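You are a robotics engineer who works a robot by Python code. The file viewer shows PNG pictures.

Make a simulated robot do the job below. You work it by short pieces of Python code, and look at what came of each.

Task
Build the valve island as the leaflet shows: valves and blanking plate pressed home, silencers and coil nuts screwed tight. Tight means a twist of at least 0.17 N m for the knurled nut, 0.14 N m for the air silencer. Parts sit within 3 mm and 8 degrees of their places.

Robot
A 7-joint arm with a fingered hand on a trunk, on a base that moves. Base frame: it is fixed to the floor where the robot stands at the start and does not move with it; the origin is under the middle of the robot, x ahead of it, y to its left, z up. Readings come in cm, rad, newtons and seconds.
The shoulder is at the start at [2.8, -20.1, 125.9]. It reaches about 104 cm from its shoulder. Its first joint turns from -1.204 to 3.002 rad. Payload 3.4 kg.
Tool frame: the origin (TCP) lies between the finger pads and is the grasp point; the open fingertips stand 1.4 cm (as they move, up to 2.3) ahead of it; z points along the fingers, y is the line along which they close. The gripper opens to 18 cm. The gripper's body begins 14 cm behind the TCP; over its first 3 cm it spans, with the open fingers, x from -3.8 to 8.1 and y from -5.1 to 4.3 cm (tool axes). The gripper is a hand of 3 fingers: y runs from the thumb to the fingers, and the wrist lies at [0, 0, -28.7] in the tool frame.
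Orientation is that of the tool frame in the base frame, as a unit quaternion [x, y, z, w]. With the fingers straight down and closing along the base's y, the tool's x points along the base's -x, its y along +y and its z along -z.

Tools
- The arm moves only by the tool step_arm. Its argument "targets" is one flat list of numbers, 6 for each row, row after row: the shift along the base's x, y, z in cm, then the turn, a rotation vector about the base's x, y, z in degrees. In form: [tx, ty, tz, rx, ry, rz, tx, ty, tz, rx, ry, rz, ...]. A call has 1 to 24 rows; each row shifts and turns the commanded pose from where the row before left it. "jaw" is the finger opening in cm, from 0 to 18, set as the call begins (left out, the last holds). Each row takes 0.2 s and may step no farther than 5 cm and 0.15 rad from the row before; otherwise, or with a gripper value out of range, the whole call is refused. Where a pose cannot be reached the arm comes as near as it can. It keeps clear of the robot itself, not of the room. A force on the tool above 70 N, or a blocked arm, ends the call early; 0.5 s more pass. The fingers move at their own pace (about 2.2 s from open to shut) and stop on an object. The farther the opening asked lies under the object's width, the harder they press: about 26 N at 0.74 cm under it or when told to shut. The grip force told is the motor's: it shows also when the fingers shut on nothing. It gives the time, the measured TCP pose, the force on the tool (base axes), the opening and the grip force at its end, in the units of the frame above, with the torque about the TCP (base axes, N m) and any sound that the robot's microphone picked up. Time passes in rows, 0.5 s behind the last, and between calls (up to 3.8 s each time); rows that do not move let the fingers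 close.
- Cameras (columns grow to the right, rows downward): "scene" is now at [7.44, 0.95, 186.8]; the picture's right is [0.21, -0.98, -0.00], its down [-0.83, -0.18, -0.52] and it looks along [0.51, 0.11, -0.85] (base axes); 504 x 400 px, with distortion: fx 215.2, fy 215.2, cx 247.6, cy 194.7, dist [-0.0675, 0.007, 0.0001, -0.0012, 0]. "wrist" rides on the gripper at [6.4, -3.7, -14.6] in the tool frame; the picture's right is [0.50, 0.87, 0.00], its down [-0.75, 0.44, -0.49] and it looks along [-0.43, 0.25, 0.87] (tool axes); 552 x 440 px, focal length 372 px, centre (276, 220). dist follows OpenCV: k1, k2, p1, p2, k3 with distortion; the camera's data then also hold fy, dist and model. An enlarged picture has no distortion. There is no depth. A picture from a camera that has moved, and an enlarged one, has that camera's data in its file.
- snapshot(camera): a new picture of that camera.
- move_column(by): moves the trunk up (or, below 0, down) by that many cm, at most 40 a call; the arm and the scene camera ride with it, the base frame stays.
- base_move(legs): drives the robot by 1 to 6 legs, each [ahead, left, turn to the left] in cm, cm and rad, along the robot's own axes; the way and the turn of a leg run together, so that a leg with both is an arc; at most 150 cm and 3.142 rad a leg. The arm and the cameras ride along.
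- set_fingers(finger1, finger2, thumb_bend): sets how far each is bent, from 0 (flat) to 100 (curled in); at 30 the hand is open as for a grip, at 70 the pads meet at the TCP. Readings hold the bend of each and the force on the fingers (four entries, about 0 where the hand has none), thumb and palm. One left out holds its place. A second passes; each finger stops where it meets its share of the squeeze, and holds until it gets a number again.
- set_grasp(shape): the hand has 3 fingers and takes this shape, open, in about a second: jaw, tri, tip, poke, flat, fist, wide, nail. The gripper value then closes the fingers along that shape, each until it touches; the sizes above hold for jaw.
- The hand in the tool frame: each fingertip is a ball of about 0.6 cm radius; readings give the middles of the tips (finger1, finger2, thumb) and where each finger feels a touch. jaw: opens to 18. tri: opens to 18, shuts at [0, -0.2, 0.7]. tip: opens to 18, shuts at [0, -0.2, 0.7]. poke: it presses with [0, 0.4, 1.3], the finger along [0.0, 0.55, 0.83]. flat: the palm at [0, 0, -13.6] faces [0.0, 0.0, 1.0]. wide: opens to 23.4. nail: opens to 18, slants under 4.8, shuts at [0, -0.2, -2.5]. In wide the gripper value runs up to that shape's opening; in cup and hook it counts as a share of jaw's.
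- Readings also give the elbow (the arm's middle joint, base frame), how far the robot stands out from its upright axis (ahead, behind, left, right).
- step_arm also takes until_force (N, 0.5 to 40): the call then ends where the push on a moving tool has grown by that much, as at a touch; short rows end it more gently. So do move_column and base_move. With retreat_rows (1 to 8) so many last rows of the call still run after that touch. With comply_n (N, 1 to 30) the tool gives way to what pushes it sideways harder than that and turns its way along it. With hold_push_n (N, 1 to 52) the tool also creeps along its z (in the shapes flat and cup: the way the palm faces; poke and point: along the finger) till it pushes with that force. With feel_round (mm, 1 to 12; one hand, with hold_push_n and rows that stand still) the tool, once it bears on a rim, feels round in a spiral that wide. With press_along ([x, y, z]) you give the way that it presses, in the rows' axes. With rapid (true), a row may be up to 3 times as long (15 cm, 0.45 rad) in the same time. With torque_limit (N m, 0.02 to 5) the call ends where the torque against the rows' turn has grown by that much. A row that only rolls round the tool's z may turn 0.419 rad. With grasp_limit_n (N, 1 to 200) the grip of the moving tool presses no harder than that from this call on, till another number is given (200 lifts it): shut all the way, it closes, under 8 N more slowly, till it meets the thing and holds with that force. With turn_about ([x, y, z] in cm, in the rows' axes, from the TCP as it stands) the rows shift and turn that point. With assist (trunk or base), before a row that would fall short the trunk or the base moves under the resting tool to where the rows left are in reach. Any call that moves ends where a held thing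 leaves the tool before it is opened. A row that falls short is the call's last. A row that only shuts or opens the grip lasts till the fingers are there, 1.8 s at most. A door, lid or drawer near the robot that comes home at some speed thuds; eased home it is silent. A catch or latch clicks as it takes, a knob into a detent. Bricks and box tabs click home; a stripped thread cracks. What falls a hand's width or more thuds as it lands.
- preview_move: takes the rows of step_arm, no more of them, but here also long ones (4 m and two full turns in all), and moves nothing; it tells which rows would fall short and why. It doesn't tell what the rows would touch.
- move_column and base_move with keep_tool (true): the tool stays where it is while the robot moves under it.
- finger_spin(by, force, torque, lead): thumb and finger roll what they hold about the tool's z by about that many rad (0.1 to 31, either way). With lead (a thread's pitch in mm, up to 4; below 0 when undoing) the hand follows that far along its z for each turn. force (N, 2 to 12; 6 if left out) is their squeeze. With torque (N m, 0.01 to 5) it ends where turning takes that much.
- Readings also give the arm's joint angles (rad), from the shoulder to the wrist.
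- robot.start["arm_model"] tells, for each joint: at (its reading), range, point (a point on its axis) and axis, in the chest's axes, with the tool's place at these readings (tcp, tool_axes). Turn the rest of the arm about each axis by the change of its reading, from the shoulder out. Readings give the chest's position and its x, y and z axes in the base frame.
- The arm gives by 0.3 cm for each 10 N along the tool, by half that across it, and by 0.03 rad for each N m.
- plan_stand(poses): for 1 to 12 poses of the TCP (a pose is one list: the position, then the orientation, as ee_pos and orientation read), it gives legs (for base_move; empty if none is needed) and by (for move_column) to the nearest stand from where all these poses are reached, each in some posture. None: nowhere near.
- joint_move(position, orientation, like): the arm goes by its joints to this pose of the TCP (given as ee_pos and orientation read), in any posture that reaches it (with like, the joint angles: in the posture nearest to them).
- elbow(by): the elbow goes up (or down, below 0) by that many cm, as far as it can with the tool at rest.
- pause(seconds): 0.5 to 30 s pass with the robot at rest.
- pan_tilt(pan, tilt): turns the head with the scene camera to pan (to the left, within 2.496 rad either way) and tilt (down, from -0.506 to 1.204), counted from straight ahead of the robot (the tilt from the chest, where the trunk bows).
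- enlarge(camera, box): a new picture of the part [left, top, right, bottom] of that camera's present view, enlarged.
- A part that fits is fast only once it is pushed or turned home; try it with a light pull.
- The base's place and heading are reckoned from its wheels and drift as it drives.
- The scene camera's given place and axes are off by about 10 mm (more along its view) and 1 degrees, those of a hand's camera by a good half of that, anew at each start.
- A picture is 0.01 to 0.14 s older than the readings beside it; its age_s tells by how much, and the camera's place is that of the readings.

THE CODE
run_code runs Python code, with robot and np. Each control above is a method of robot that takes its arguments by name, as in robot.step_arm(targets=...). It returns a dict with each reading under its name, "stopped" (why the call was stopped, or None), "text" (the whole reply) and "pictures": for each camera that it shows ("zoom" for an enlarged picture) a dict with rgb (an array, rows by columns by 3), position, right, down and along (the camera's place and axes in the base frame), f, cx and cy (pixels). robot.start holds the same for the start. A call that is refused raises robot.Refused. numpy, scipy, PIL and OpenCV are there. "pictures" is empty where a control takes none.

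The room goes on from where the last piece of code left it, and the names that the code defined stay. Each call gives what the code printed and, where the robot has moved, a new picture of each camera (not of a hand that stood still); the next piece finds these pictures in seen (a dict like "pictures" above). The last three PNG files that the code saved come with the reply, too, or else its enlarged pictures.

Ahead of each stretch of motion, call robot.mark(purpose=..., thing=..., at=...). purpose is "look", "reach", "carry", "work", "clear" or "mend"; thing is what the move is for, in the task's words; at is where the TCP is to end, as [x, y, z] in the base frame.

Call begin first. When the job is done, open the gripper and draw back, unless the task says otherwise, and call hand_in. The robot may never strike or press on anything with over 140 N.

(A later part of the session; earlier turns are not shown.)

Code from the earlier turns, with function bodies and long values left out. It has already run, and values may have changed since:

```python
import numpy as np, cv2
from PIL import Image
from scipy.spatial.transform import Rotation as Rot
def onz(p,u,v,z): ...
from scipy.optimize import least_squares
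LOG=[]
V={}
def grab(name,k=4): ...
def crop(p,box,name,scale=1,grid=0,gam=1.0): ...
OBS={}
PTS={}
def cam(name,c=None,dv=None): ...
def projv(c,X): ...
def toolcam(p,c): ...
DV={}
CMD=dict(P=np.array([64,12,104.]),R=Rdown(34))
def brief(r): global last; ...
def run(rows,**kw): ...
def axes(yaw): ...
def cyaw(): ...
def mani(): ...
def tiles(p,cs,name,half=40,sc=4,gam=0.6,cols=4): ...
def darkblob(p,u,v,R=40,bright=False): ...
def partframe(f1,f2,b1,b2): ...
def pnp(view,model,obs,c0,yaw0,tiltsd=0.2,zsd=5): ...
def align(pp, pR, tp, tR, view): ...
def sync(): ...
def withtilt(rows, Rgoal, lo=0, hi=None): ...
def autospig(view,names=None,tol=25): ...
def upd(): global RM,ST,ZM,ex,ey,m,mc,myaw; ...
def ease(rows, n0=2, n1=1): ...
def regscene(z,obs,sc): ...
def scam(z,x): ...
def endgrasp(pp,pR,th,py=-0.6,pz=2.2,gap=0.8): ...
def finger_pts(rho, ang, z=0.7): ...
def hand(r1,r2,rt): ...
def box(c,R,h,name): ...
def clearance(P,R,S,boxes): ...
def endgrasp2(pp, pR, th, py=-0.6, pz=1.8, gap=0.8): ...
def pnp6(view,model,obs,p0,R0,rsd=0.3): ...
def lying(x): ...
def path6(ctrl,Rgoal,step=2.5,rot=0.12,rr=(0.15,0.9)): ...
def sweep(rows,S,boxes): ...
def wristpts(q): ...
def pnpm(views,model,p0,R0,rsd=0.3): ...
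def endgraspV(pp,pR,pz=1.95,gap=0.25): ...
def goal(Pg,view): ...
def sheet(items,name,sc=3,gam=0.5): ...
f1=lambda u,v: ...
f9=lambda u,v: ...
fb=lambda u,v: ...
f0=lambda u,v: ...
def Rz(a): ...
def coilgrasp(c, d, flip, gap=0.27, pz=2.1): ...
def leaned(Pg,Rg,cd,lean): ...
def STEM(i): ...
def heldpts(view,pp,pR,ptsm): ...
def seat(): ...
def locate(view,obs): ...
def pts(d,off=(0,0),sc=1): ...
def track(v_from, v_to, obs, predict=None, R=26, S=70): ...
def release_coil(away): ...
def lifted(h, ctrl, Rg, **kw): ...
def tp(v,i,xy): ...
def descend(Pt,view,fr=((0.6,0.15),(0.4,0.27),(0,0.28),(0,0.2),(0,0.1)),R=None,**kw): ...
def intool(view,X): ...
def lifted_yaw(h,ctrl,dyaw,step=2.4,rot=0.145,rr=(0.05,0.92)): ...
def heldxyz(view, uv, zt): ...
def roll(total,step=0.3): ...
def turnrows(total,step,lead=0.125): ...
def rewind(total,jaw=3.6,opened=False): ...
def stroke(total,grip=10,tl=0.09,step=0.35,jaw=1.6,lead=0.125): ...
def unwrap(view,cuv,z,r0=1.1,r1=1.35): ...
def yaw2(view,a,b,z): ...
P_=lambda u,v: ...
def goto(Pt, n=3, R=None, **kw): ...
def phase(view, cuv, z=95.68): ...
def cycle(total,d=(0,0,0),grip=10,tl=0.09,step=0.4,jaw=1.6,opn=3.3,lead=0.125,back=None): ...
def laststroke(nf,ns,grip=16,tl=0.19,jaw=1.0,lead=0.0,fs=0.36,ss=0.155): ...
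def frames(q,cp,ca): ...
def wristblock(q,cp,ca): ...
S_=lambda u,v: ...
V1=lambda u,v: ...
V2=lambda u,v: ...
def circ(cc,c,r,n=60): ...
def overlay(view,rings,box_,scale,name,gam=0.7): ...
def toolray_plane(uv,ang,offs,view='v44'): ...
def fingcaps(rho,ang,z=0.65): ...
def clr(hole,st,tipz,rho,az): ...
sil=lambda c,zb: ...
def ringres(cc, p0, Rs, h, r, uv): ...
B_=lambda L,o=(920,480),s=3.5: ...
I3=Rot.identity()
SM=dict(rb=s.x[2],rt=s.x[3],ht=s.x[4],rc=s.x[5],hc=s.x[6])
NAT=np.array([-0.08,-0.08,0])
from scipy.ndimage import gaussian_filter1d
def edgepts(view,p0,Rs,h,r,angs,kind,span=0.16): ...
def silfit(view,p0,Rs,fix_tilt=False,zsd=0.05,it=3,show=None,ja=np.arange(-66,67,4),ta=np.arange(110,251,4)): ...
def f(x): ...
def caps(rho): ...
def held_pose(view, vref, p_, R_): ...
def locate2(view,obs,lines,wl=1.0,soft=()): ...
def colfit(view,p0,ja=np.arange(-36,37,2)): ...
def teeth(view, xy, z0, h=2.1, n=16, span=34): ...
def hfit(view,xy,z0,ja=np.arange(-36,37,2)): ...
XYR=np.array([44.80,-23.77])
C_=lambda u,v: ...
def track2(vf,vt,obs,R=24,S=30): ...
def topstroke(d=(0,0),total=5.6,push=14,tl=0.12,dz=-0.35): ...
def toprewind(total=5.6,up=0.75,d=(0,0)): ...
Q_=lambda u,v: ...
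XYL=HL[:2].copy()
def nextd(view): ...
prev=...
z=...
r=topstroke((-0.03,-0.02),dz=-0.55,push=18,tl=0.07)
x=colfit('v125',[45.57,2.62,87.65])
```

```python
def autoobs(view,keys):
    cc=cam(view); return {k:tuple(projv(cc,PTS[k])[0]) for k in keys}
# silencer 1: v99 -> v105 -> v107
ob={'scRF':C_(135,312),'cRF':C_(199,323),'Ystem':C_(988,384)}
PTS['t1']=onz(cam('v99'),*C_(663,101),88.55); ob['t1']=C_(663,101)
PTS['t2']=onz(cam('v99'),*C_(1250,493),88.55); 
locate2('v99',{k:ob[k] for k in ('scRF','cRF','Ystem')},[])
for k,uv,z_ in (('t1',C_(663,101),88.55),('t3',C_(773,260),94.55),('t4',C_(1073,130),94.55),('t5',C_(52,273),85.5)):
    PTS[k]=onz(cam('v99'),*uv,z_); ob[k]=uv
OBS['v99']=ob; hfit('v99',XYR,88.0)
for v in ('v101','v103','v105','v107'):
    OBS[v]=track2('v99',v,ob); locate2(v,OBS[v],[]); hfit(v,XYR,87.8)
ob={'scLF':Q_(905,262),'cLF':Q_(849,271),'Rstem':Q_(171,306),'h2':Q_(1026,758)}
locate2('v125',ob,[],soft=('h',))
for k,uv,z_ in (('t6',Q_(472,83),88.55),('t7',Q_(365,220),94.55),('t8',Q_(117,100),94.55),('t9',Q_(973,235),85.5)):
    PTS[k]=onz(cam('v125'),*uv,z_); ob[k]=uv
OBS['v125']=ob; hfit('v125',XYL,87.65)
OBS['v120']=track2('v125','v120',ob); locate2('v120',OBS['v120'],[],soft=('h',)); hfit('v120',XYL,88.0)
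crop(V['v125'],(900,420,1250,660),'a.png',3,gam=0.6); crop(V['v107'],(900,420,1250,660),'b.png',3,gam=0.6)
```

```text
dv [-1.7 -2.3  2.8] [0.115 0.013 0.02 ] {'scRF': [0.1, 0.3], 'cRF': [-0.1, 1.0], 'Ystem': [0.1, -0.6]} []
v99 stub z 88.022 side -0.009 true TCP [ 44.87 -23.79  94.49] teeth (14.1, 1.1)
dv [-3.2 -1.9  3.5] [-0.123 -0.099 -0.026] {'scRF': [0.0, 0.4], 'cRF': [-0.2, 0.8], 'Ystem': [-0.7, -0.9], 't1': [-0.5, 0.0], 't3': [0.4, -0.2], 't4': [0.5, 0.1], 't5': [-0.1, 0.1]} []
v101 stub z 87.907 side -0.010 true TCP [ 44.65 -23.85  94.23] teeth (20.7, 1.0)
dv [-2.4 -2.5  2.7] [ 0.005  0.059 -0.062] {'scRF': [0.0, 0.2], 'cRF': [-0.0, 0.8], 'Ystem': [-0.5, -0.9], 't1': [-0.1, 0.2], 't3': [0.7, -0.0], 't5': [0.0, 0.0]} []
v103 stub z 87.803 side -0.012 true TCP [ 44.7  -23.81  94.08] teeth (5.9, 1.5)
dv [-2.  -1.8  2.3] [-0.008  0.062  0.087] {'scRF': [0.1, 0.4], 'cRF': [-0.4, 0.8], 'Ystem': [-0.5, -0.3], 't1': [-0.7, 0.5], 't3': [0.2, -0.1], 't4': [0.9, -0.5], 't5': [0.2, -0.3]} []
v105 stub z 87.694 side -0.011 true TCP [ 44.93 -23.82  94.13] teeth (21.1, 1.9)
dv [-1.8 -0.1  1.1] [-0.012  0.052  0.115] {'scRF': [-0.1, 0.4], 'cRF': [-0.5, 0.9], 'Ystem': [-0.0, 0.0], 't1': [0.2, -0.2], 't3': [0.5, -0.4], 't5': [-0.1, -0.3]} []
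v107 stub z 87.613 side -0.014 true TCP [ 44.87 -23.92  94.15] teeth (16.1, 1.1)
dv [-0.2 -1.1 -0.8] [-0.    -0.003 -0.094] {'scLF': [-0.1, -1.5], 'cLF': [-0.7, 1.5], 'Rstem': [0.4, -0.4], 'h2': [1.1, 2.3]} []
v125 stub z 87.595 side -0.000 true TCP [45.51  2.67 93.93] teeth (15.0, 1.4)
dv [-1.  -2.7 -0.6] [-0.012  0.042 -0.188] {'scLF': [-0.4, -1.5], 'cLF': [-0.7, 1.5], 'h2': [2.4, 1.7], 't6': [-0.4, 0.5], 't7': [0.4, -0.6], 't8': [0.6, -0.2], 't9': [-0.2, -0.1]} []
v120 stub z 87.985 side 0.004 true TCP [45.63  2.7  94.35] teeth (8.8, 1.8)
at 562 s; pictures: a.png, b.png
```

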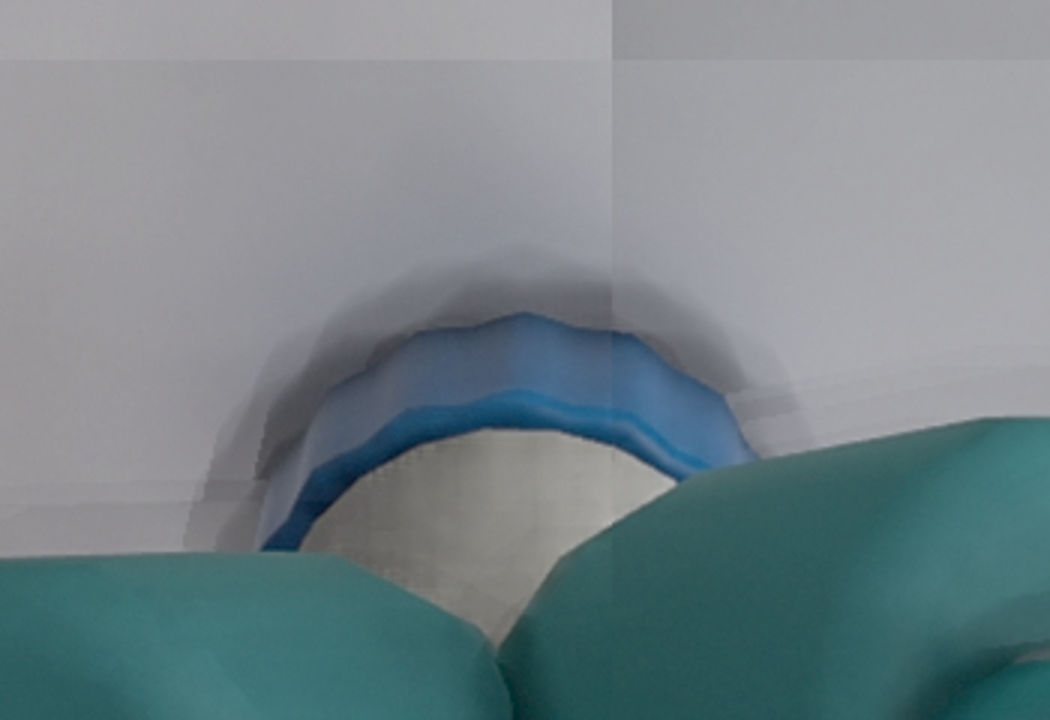

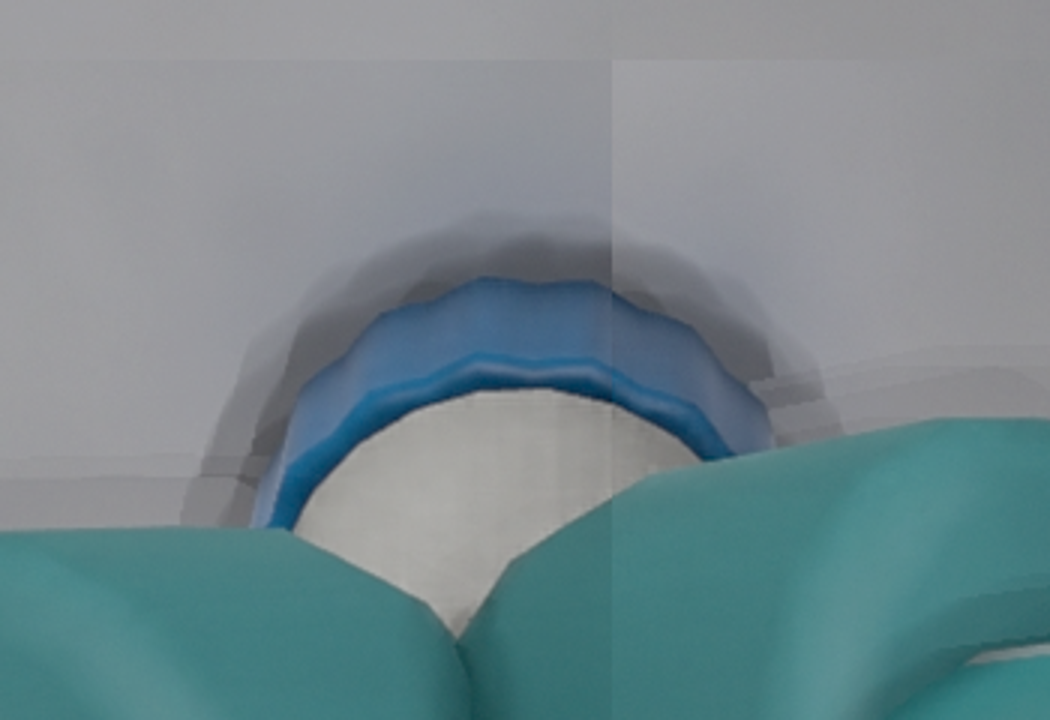

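```python
r=toprewind(total=4.9,up=0.85)
if not r['stopped']:
    grab('v126'); x=colfit('v126',[45.57,2.62,87.65]); print(teeth('v126',x,87.65))
    off=x-V['v126']['P'][:2]; d=np.clip((off+[0,0.08])*0.4,-0.08,0.08); print(d)
    r=topstroke(d,total=4.9-np.radians(68),dz=-0.55,push=18,tl=0.09)
    grab('v127'); crop(V['v127'],(300,100,1900,1300),'a.png',0.8,gam=0.7); x=colfit('v127',[45.57,2.62,87.62]); print(teeth('v127',x,87.62))
```

```text
t 565.8 pos [45.36, 2.69, 94.27] yaw -84.2 tilt [0.16 0.01] F [-0.6, -0.2, -0.6] M [0.0, 0.01, 0.01] gap 0.02 grip 8.6
   tips [[0.57, 0.37, 0.62], [-0.29, 0.46, 0.67], [-0.02, -0.34, 0.65]] ff [0.0, 0.0, 0.1, 0.1, 0.0, 0.0] q [0.735, 1.283, -0.731, 2.286, -1.742, 1.714, -2.157]
   >> joints allow a turn about the tool's z of: [5.236, -0.698]
axis [45.556  2.563] minus TCP [ 0.196 -0.127] n 37 rms 0.0024
(11.1, 0.6)
[ 0.078 -0.019]
t 569.4 pos [45.58, 2.7, 94.07] yaw 63.6 tilt [0.23 0.28] F [3.0, -1.0, 18.9] M [-0.06, -0.07, 0.07] gap 0.02 grip 9.1
   tips [[0.6, 0.13, 0.71], [-0.21, 0.5, 0.69], [-0.02, -0.34, 0.65]] ff [0.0, 0.0, 0.0, 0.1, 0.0, 0.1] q [0.586, 1.23, -0.557, 2.276, -1.775, 1.777, 1.518]
   >> joints allow a turn about the tool's z of: [1.571, -4.538]
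   stopped: None
axis [45.68   2.632] minus TCP [ 0.1   -0.068] n 37 rms 0.0025
(6.8, 1.6)
at 569 s; pictures: scene, wrist, a.png
```

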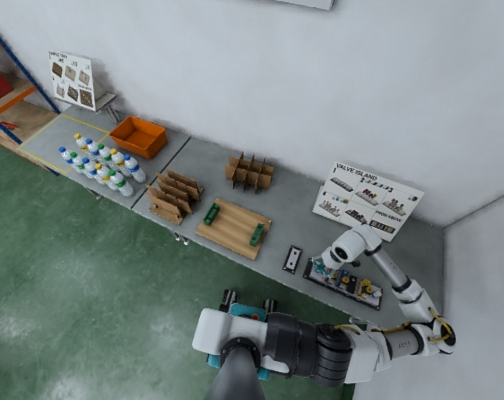

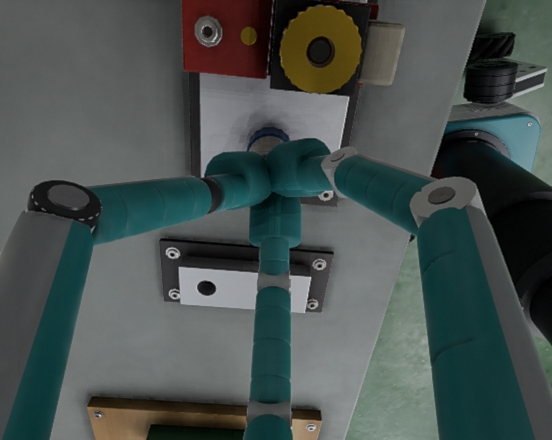

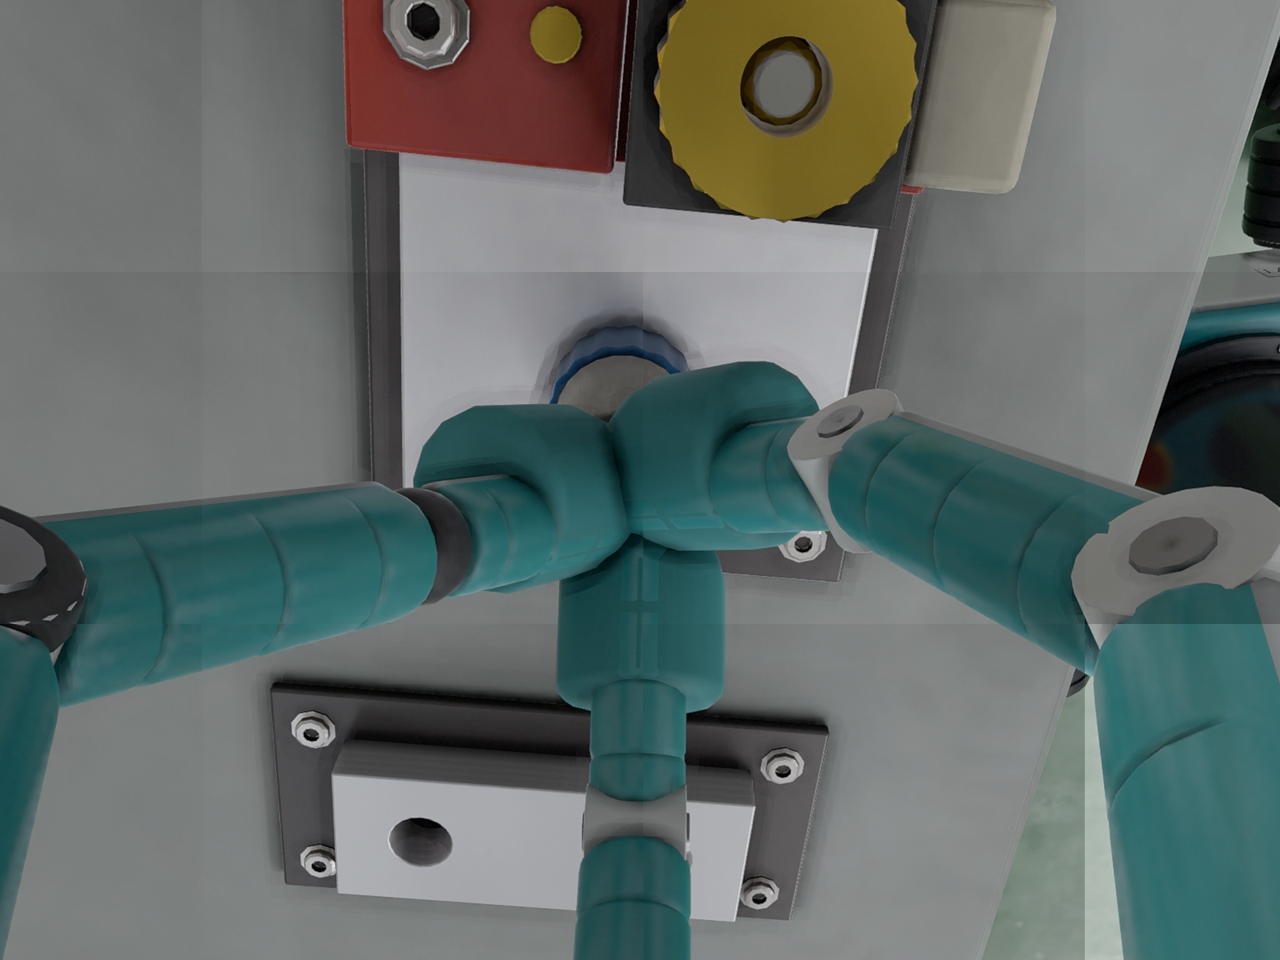

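```python
robot.mark(purpose='reach',thing='air silencer',at=[45.6,2.65,92.2])
r=run([[0,0,0.8,0,0,0]])
grab('v128'); x=colfit('v128',[45.57,2.62,87.62]); print(teeth('v128',x,87.62)); off=x-V['v128']['P'][:2]+CMD['R'].apply(NAT)[:2]; d=np.clip(off*0.7,-0.15,0.15); print(d)
if not r['stopped']:
    rows=np.vstack([np.zeros((1,6)),np.tile([d[0]/4,d[1]/4,-1.85/4,0,0,0],(4,1))])
    r=run(rows,jaw=2.9,until_force=4)
    grab('v129'); crop(V['v129'],(500,100,1900,1300),'a.png',0.8,gam=0.7); s9,R9=silfit('v129',[45.6,2.62,87.62],I3,zsd=0.15); print(teeth('v129',s9[:2],s9[2]),intool('v129',s9+R9.apply([0,0,3.9])))
```

```text
t 570.0 pos [45.37, 2.58, 94.23] yaw 63.2 tilt [-0.18  0.29] F [0.6, 0.5, -0.1] M [-0.01, 0.0, 0.02] gap 0.02 grip 9.7
   tips [[0.52, 0.28, 0.71], [-0.21, 0.5, 0.69], [-0.02, -0.34, 0.65]] ff [0.0, 0.0, 0.0, 0.0, 0.0, 0.0] q [0.588, 1.236, -0.555, 2.281, -1.765, 1.78, 1.525]
   >> joints allow a turn about the tool's z of: [1.571, -4.538]
axis [45.542  2.693] minus TCP [0.172 0.113] n 37 rms 0.0025
(7.1, 1.8)
[0.15  0.104]
t 572.2 pos [45.53, 2.95, 92.36] yaw 63.2 tilt [-0.18  0.29] F [0.2, 0.1, 0.3] M [-0.02, 0.01, 0.0] gap 2.9 grip 0.1
   tips [[1.86, 1.06, 0.7], [-1.79, 1.02, 0.72], [-0.02, -2.18, 0.69]] ff [0.1, 0.0, 0.1, 0.0, 0.1, 0.0] q [0.56, 1.223, -0.576, 2.271, -1.808, 1.752, 1.52]
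   >> joints allow a turn about the tool's z of: [1.571, -4.538]
stub end [45.595  2.77  87.699] axis tilt [-0.056  0.763] n 34 36 rms 0.0025 sd [0.006 0.006 0.094] [0.8 0.1]
(7.4, 1.5) [ 0.089 -0.117  0.76 ]
at 572 s; pictures: scene, wrist, a.png
```

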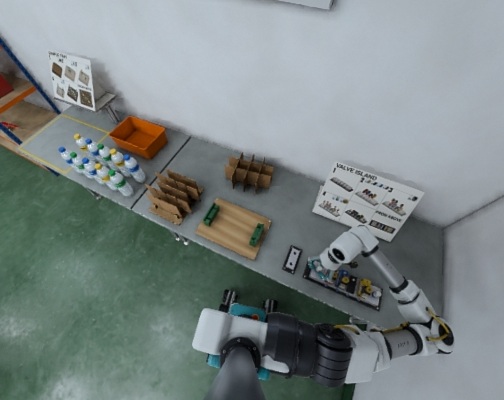

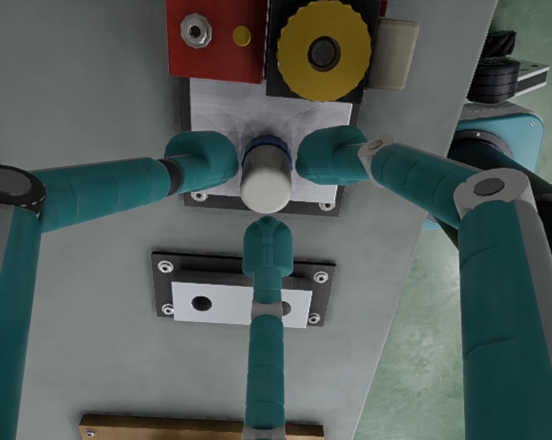

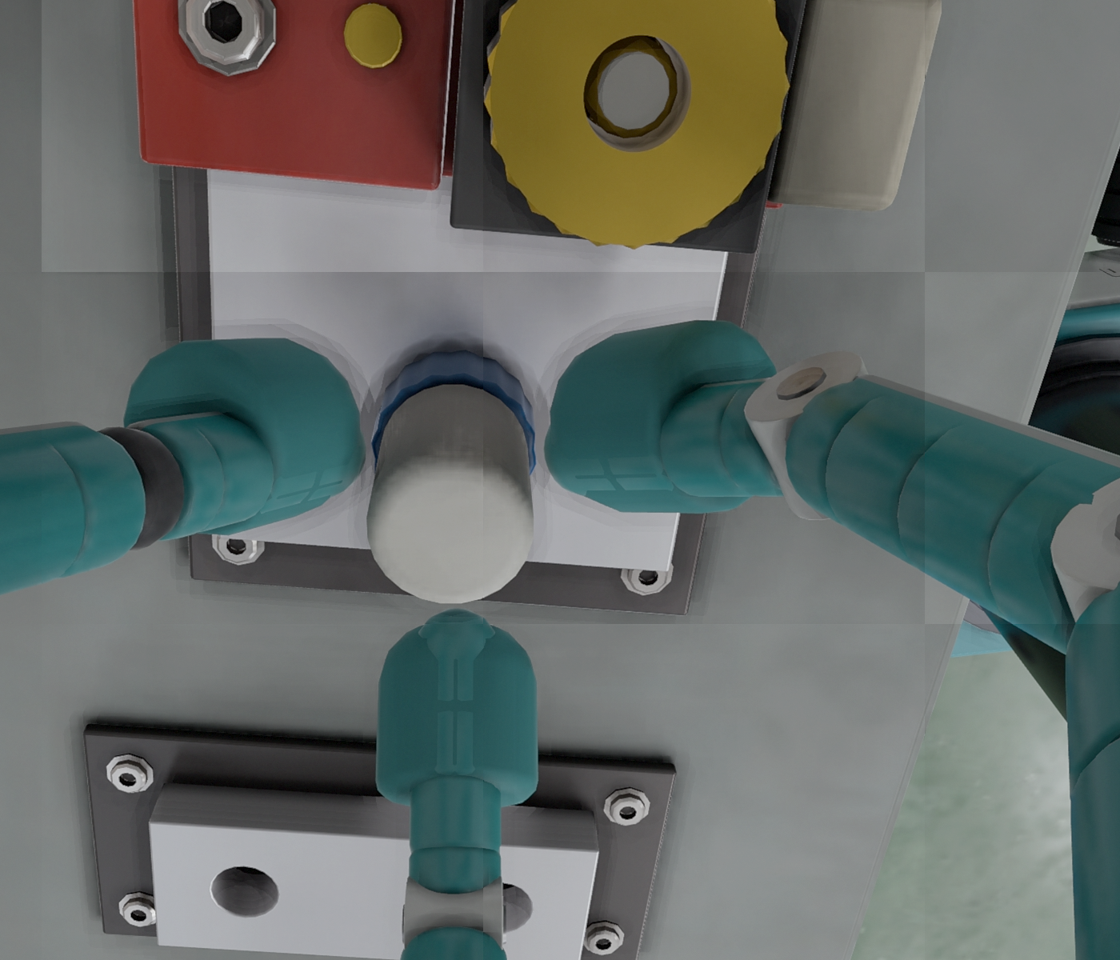

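```python
robot.mark(purpose='work',thing='air silencer',at=[45.58,2.7,92.3])
rows=[[0.02,-0.05,0,0,0,0]]+[[0]*6]*2+[[0,0,0,0,0,-np.degrees(0.1)]]*7
r=run(rows,jaw=1.0,grasp_limit_n=14,torque_limit=0.18)
r=robot.pause(seconds=0.5); brief(r)
grab('v130'); crop(V['v130'],(500,100,1900,1300),'a.png',0.8,gam=0.7); x=colfit('v130',[45.58,2.65,87.64]); print(teeth('v130',x,87.64))
```

```text
t 575.4 pos [45.63, 2.85, 92.25] yaw 29.4 tilt [-0.09  0.33] F [1.4, -1.1, 0.9] M [-0.02, -0.03, 0.14] gap 1.97 grip 14.2
   tips [[1.44, 0.6, 0.75], [-0.86, 0.8, 0.62], [0.02, -1.5, 0.58]] ff [13.5, 12.4, 0.2, 0.0, 15.2, 0.0] q [0.529, 1.208, -0.539, 2.269, -1.822, 1.768, 2.101]
   >> touch: [[1.16, 0.58, 0.7], [-0.58, 0.62, 0.51], [0.0, -1.17, 0.63]]
   >> joints allow a turn about the tool's z of: [0.873, -5.061]
   >> stopped in row 10: the torque grew by the amount asked; the commanded pose is now the measured one
   stopped: stopped in row 10: the torque grew by the amount asked; the commanded pose is now the measured one
t 575.9 pos [45.61, 2.85, 92.24] yaw 29.7 tilt [-0.06  0.22] F [1.9, -0.4, 0.1] M [0.0, -0.03, 0.21] gap 2.03 grip 13.8
   tips [[1.36, 0.77, 0.69], [-0.86, 0.8, 0.62], [0.02, -1.5, 0.58]] ff [13.4, 12.7, 0.1, 0.1, 15.0, 0.0] q [0.529, 1.208, -0.539, 2.269, -1.82, 1.768, 2.1]
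   >> mean force: [1.59, -0.8, -0.09]
   >> touch: [[1.19, 0.51, 0.77], [-0.61, 0.5, 0.59], [-0.09, -1.14, 0.69]]
axis [45.611  2.705] minus TCP [ 0.001 -0.145] n 37 rms 0.0022
(14.3, 1.8)
at 576 s; pictures: scene, wrist, a.png
```

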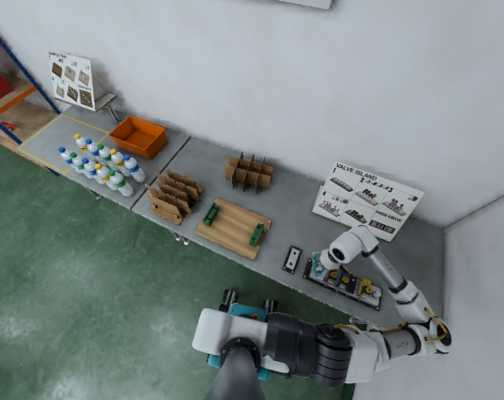

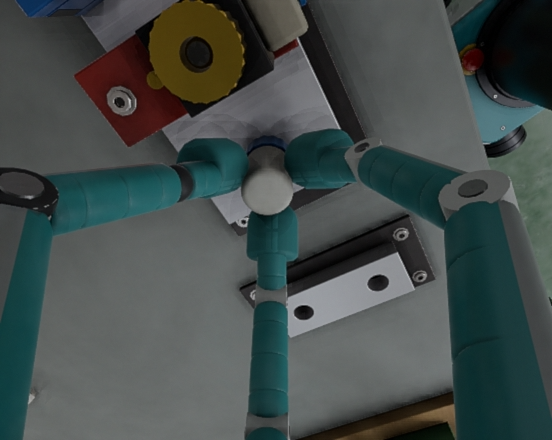

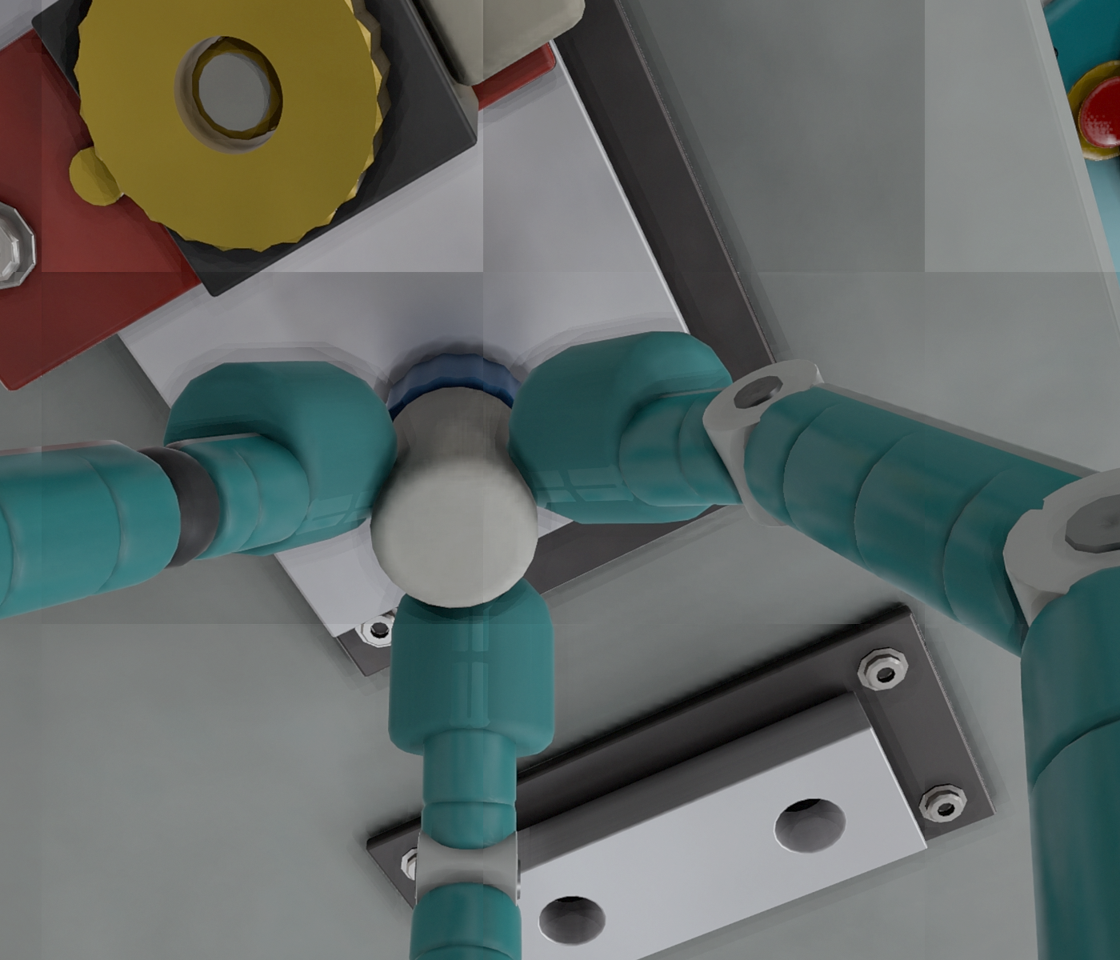

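```python
ms=[]
for i in range(4):
    r=robot.pause(seconds=0.5); last=r; LOG.append(r); ms.append(r['moment'][2])
print(ms,np.mean(ms+[0.14,0.21]))
free=[x['moment'][2] for x in LOG if x['time']>440 and max(x['finger forces'])<0.5 and abs(x['wrist_force'][2])<1.5]
print('free-air Mz mean %.3f sd %.3f n %d'%(np.mean(free),np.std(free),len(free)))
```

```text
[0.22, 0.11, 0.05, -0.05] 0.11333333333333334
free-air Mz mean 0.002 sd 0.009 n 19
at 578 s; pictures: scene, wrist
```

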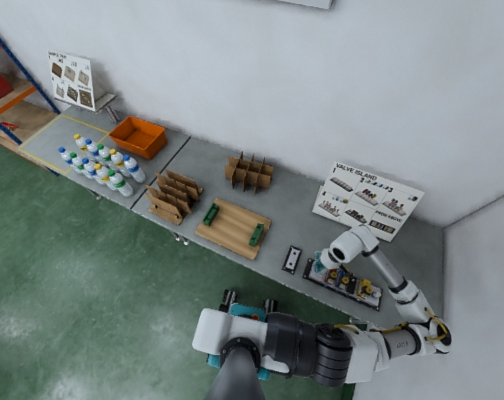

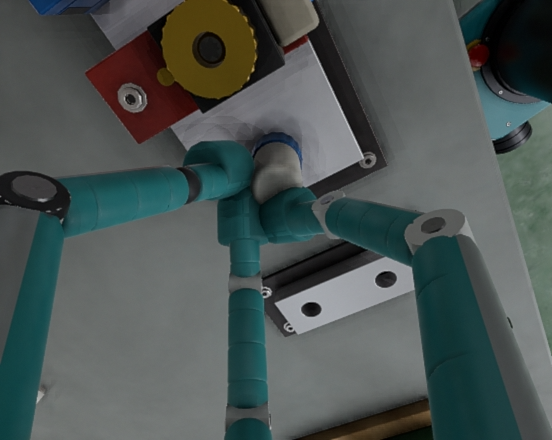

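```python
for x in LOG[-4:]: print(x['time'],x['ee_pos'],x['wrist_force'],x['moment'],x['finger_gap'],x['grasp_force'],x['fingertips'],x['finger forces'],[l for l in x['text'].split('\n') if 'sound' in l or 'crack' in l or 'touch' in l or 'left' in l and 'trunk' not in l])
grab('v131'); crop(V['v131'],(500,100,1900,1300),'a.png',0.8,gam=0.7); x=colfit('v131',[45.58,2.65,87.64]); x=colfit('v131',np.r_[x,87.64]); print(teeth('v131',x,87.64))
crop(V['v131'],(950,480,1300,760),'b.png',3,gam=0.6)
```

```text
576.4 [45.59, 2.85, 92.25] [1.7, -1.9, 0.2] [-0.04, 0.01, 0.22] 2.0 13.6 [[1.36, 0.77, 0.69], [-0.95, 0.75, 0.6], [0.02, -1.5, 0.58]] [12.6, 12.9, 0.1, 0.0, 15.0, 0.0] ['touch: [[1.07, 0.52, 0.7], [-0.75, 0.51, 0.6], [-0.02, -1.21, 0.65]]']
576.9 [45.85, 2.87, 92.15] [5.0, 4.7, 0.1] [0.02, -0.12, 0.11] 1.94 14.0 [[0.17, 1.34, 0.41], [-0.82, 0.61, 0.67], [-0.03, -1.66, 0.58]] [4.8, 10.2, 0.1, 0.0, 15.8, 0.0] ['touch: [[0.14, 0.88, 0.4], [-0.64, 0.37, 0.62], [0.13, -1.22, 0.74]]']
577.4 [46.08, 2.66, 92.11] [9.2, -3.2, 1.4] [0.0, -0.01, 0.05] 1.02 11.0 [[-1.42, 0.6, -0.11], [-0.6, -0.93, 0.09], [0.09, -1.19, 0.56]] [10.0, 0.1, 0.0, 0.1, 15.4, 0.0] ['touch: [[-0.7, 0.65, -0.09], -, [-0.15, -0.93, 0.48]]']
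578.0 [46.21, 2.61, 92.34] [9.6, -1.9, 1.8] [0.01, -0.02, -0.05] 0.9 2.7 [[-1.3, 0.56, -0.08], [-0.71, -0.81, 0.21], [0.02, -1.28, 0.68]] [0.1, 0.1, 0.0, 0.1, 7.2, 0.0] ['touch: [-, -, [-0.1, -1.03, 0.58]]']
axis [45.564  2.609] minus TCP [-0.646 -0.001] n 37 rms 0.0027
axis [45.563  2.609] minus TCP [-0.647 -0.001] n 37 rms 0.0027
(13.0, 1.6)
at 578 s; pictures: a.png, b.png
```

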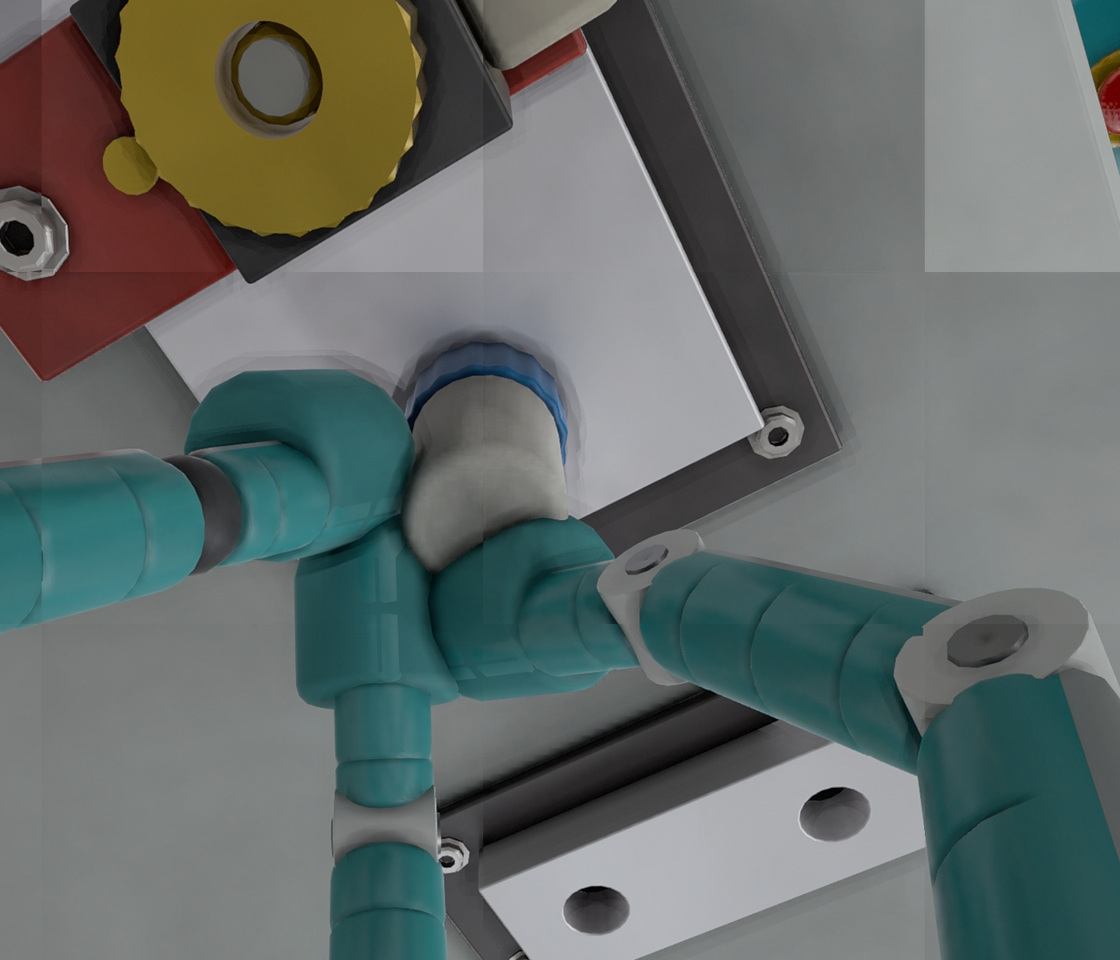

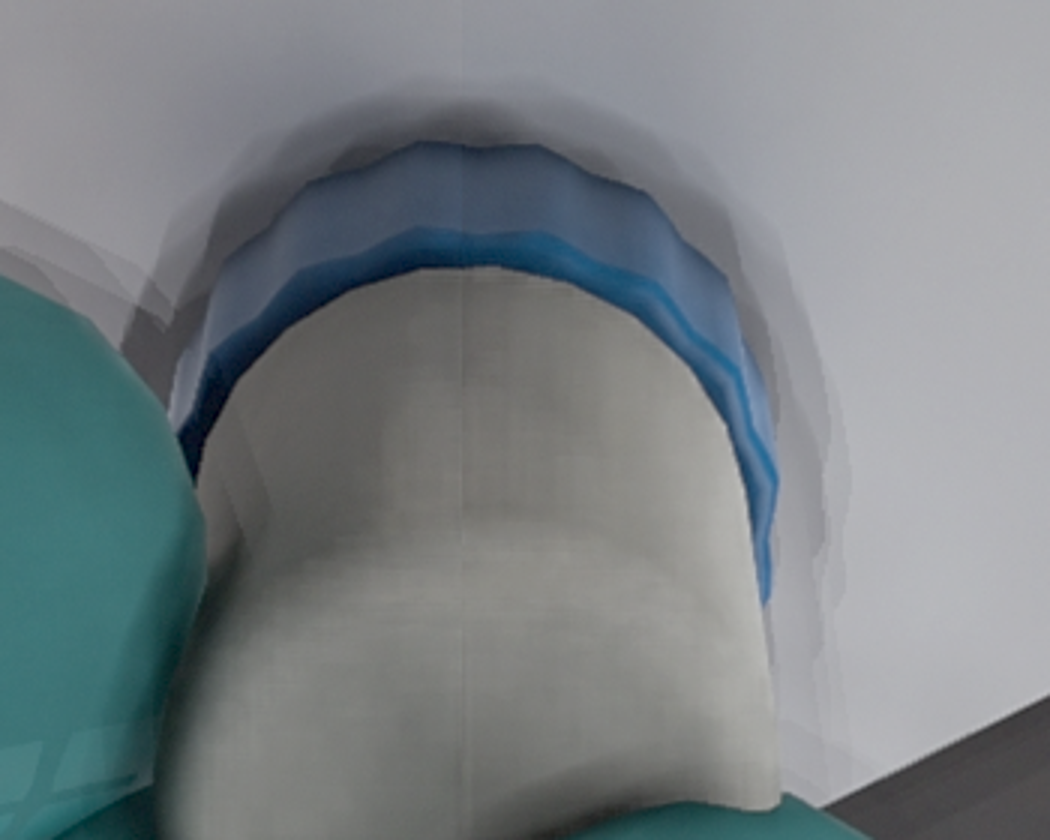

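```python
robot.mark(purpose='clear',thing='air silencer',at=[45.6,2.9,96.0])
CMD['P']=np.array([45.61,2.85,92.24]); CMD['R']=Rot.from_quat(last['orientation'])
r=run([[0,0,0.4,0,0,0],[0,0,0.9,0,0,0],[0,0,1.2,0,0,0],[0,0,1.0,0,0,0]],jaw=3.4)
grab('v132'); crop(V['v132'],(500,100,1900,1300),'a.png',0.8,gam=0.7); x=colfit('v132',[45.58,2.65,87.64]); x=colfit('v132',np.r_[x,87.64]); print(teeth('v132',x,87.64))
def facets(view,xy,z0,span=36):
    cc=cam(view); J=edgepts(view,np.r_[xy,z0],I3,2.1,SM['rb'],np.arange(-span,span,0.5),'blue',0.08)
    X=np.array([onz(cc,*q,z0+2.1) for q in J])[:,:2]-xy; th=np.unwrap(np.arctan2(X[:,1],X[:,0])); rr=np.hypot(*X.T); rr=rr-np.polyval(np.polyfit(th-th.mean(),rr,2),th-th.mean())
    return {n:(round(float(np.degrees(np.angle((rr*np.exp(1j*n*th)).sum()))/n%(360/n)),1),round(float(abs((rr*np.exp(1j*n*th)).mean()))*1e3,1)) for n in (16,18,20,22,24,28)}
for v in ('v129','v130','v131','v132'):
    x=colfit(v,[45.58,2.65,87.64]); print(v,teeth(v,x,87.64),facets(v,x,87.64))
```

```text
t 579.4 pos [45.7, 2.84, 95.72] yaw 29.4 tilt [0.05 0.25] F [-0.3, -0.1, -0.4] M [-0.04, -0.01, 0.04] gap 3.31 grip 0.1
   tips [[2.02, 1.18, 0.7], [-2.08, 1.27, 0.83], [0.06, -2.41, 0.81]] ff [0.0, 0.0, 0.1, 0.1, 0.1, 0.0] q [0.599, 1.203, -0.508, 2.278, -1.749, 1.841, 2.124]
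   >> joints allow a turn about the tool's z of: [0.873, -5.061]
axis [45.641  2.68 ] minus TCP [-0.059 -0.16 ] n 37 rms 0.0029
axis [45.641  2.68 ] minus TCP [-0.059 -0.16 ] n 37 rms 0.0025
(12.3, 2.0)
axis [45.593  2.822] minus TCP [ 0.063 -0.128] n 37 rms 0.0025
v129 (7.1, 1.5) {16: (3.8, 0.2), 18: (12.8, 0.1), 20: (12.6, 0.6), 22: (3.1, 1.6), 24: (10.3, 1.9), 28: (9.3, 0.4)}
axis [45.611  2.705] minus TCP [ 0.001 -0.145] n 37 rms 0.0022
v130 (14.3, 1.8) {16: (22.5, 0.1), 18: (6.0, 0.0), 20: (2.1, 0.5), 22: (6.9, 1.2), 24: (10.9, 1.7), 28: (4.2, 0.4)}
axis [45.564  2.609] minus TCP [-0.646 -0.001] n 37 rms 0.0027
v131 (13.0, 1.6) {16: (7.0, 0.1), 18: (15.5, 0.0), 20: (17.3, 0.7), 22: (4.5, 1.7), 24: (8.9, 2.1), 28: (3.4, 0.6)}
axis [45.641  2.68 ] minus TCP [-0.059 -0.16 ] n 37 rms 0.0029
v132 (12.3, 2.0) {16: (18.9, 0.5), 18: (3.9, 0.5), 20: (14.8, 0.4), 22: (3.7, 1.2), 24: (8.4, 1.6), 28: (1.8, 0.3)}
at 579 s; pictures: scene, wrist, a.png
```

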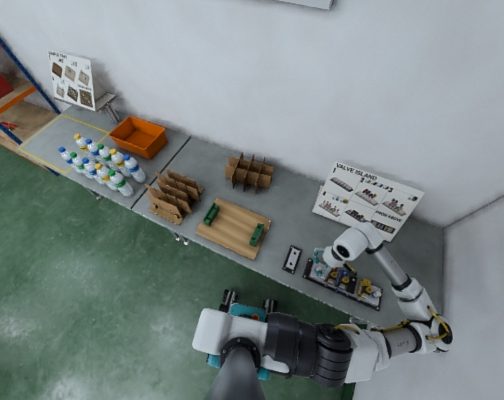

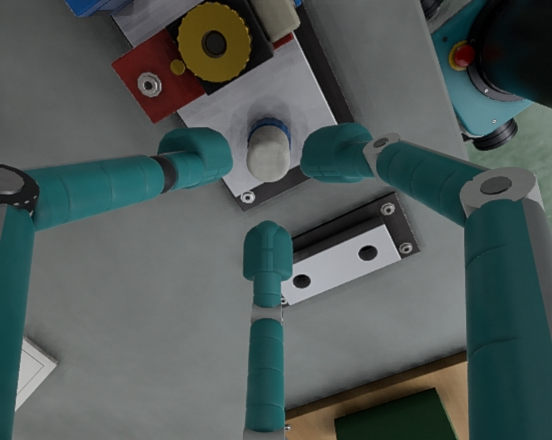

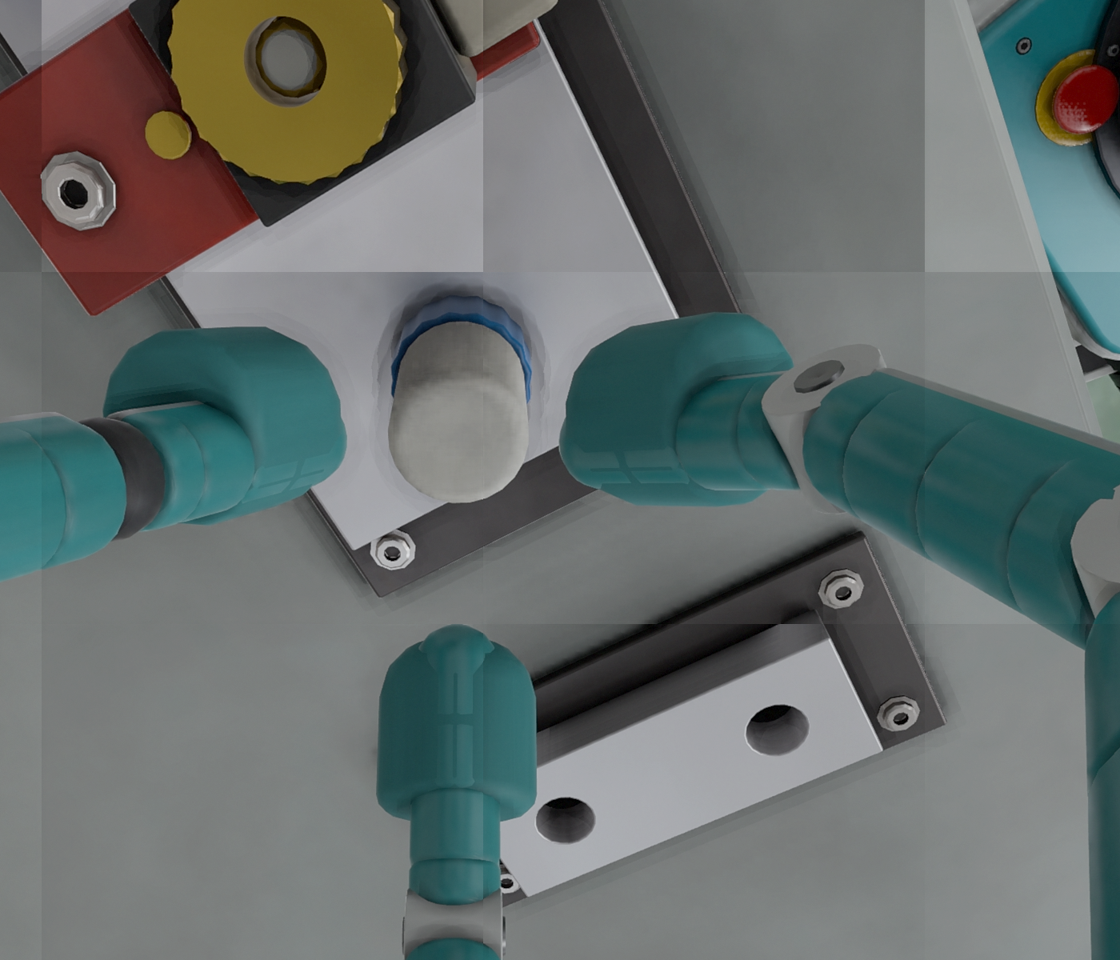

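```python
def nutphase(view,st):
    cc=cam(view); c=STEM(st).copy(); c[2]=95.68
    g=cv2.cvtColor(V[view]['rgb'],cv2.COLOR_RGB2GRAY).astype(np.float32); rgb=V[view]['rgb'].astype(np.float32); Y=rgb[...,0]-rgb[...,2]
    # outline on the side away from the camera: radius of the brass edge against what lies behind
    for it in range(3):
        a0=np.arctan2(*(c-cc['position'])[[1,0]]); th=a0+np.radians(np.arange(-75,75,0.5)); rr=np.linspace(1.0,1.5,101)
        X=c+np.stack([np.outer(rr,np.cos(th)),np.outer(rr,np.sin(th)),np.zeros((len(rr),len(th)))],-1)
        uv=projv(cc,X.reshape(-1,3)).reshape(len(rr),-1,2).astype(np.float32)
        s=cv2.remap(Y,uv[...,0],uv[...,1],cv2.INTER_LINEAR); d=gaussian_filter1d(-s,1.5,axis=0,order=1); re=rr[d.argmax(0)]; ok=d.max(0)>1.5
        A=np.c_[np.ones(len(th)),np.cos(th),np.sin(th)]; q=least_squares(lambda p:np.r_[(A[ok]@p-re[ok])/0.02,(p[0]-1.23)/0.002],[1.23,0,0],loss='soft_l1').x
        c[:2]+=q[1:]
    e=np.clip(re-A@q,-0.06,0.06)*ok; F=(e*np.exp(24j*th)).mean()
    return round(float(np.degrees(np.angle(F))/24%15),1),round(float(abs(F))*1e3,1),int(ok.sum())
print('yellow',[(v,nutphase(v,4)) for v in ('v95','v96','v97','v98','v100','v102','v104','v106','v99','v107')])
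print('red',[(v,nutphase(v,1)) for v in ('v114','v115','v120','v125','v127','v129','v130','v132')])
```

```text
yellow [('v95', (3.9, 8.3, 300)), ('v96', (4.2, 7.2, 300)), ('v97', (4.3, 7.4, 300)), ('v98', (3.9, 8.7, 300)), ('v100', (3.9, 8.8, 300)), ('v102', (3.7, 8.8, 300)), ('v104', (3.8, 8.9, 300)), ('v106', (3.9, 8.9, 300)), ('v99', (1.8, 2.3, 243)), ('v107', (0.3, 1.4, 242))]
red [('v114', (7.4, 0.5, 300)), ('v115', (7.3, 0.7, 300)), ('v120', (6.0, 2.1, 300)), ('v125', (4.8, 2.2, 300)), ('v127', (5.7, 8.1, 300)), ('v129', (5.8, 7.5, 300)), ('v130', (5.9, 9.1, 300)), ('v132', (6.0, 7.9, 300))]
at 579 s; pictures: none, as the robot has not moved
```

```python
rows=lifted_yaw(4.0,[[45,2.5,106],[40,-8,108],[37,-21,108]],0,step=4.0)
print(len(rows),robot.preview_move(targets=[float(x) for x in rows.ravel()])['text'])
robot.mark(purpose='clear',thing='valve island',at=[37,-21,108])
r=run(rows,jaw=14)
grab('v133',k=5); crop(V['v133'],(0,0,2760,2200),'a.png',0.55,gam=0.7)
z=robot.enlarge(camera='scene',box=[290,235,400,322])['pictures']['zoom']; Image.fromarray(z['rgb']).resize((1008,800),Image.BICUBIC).save('b.png')
```

```text
11 every row is in reach
fingertips at the last pose, as now bent (base frame): [[34.8, -21.0, 107.3], [38.3, -19.0, 107.2], [38.3, -23.1, 107.2]]
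t 582.8 pos [37.34, -21.04, 107.72] yaw 29.4 tilt [0.05 0.25] F [0.5, -0.9, -0.3] M [-0.01, 0.04, 0.0] gap 14.1 grip 0.0
   tips [[6.6, 3.9, 0.81], [-6.62, 3.84, 0.75], [0.09, -7.73, 0.73]] ff [0.1, 0.1, 0.0, 0.0, 0.0, 0.1] q [1.075, 2.248, -1.03, 2.166, -1.243, 1.491, 1.241]
   >> joints allow a turn about the tool's z of: [1.92, -4.189]
at 583 s; pictures: scene, wrist, a.png, b.png
```

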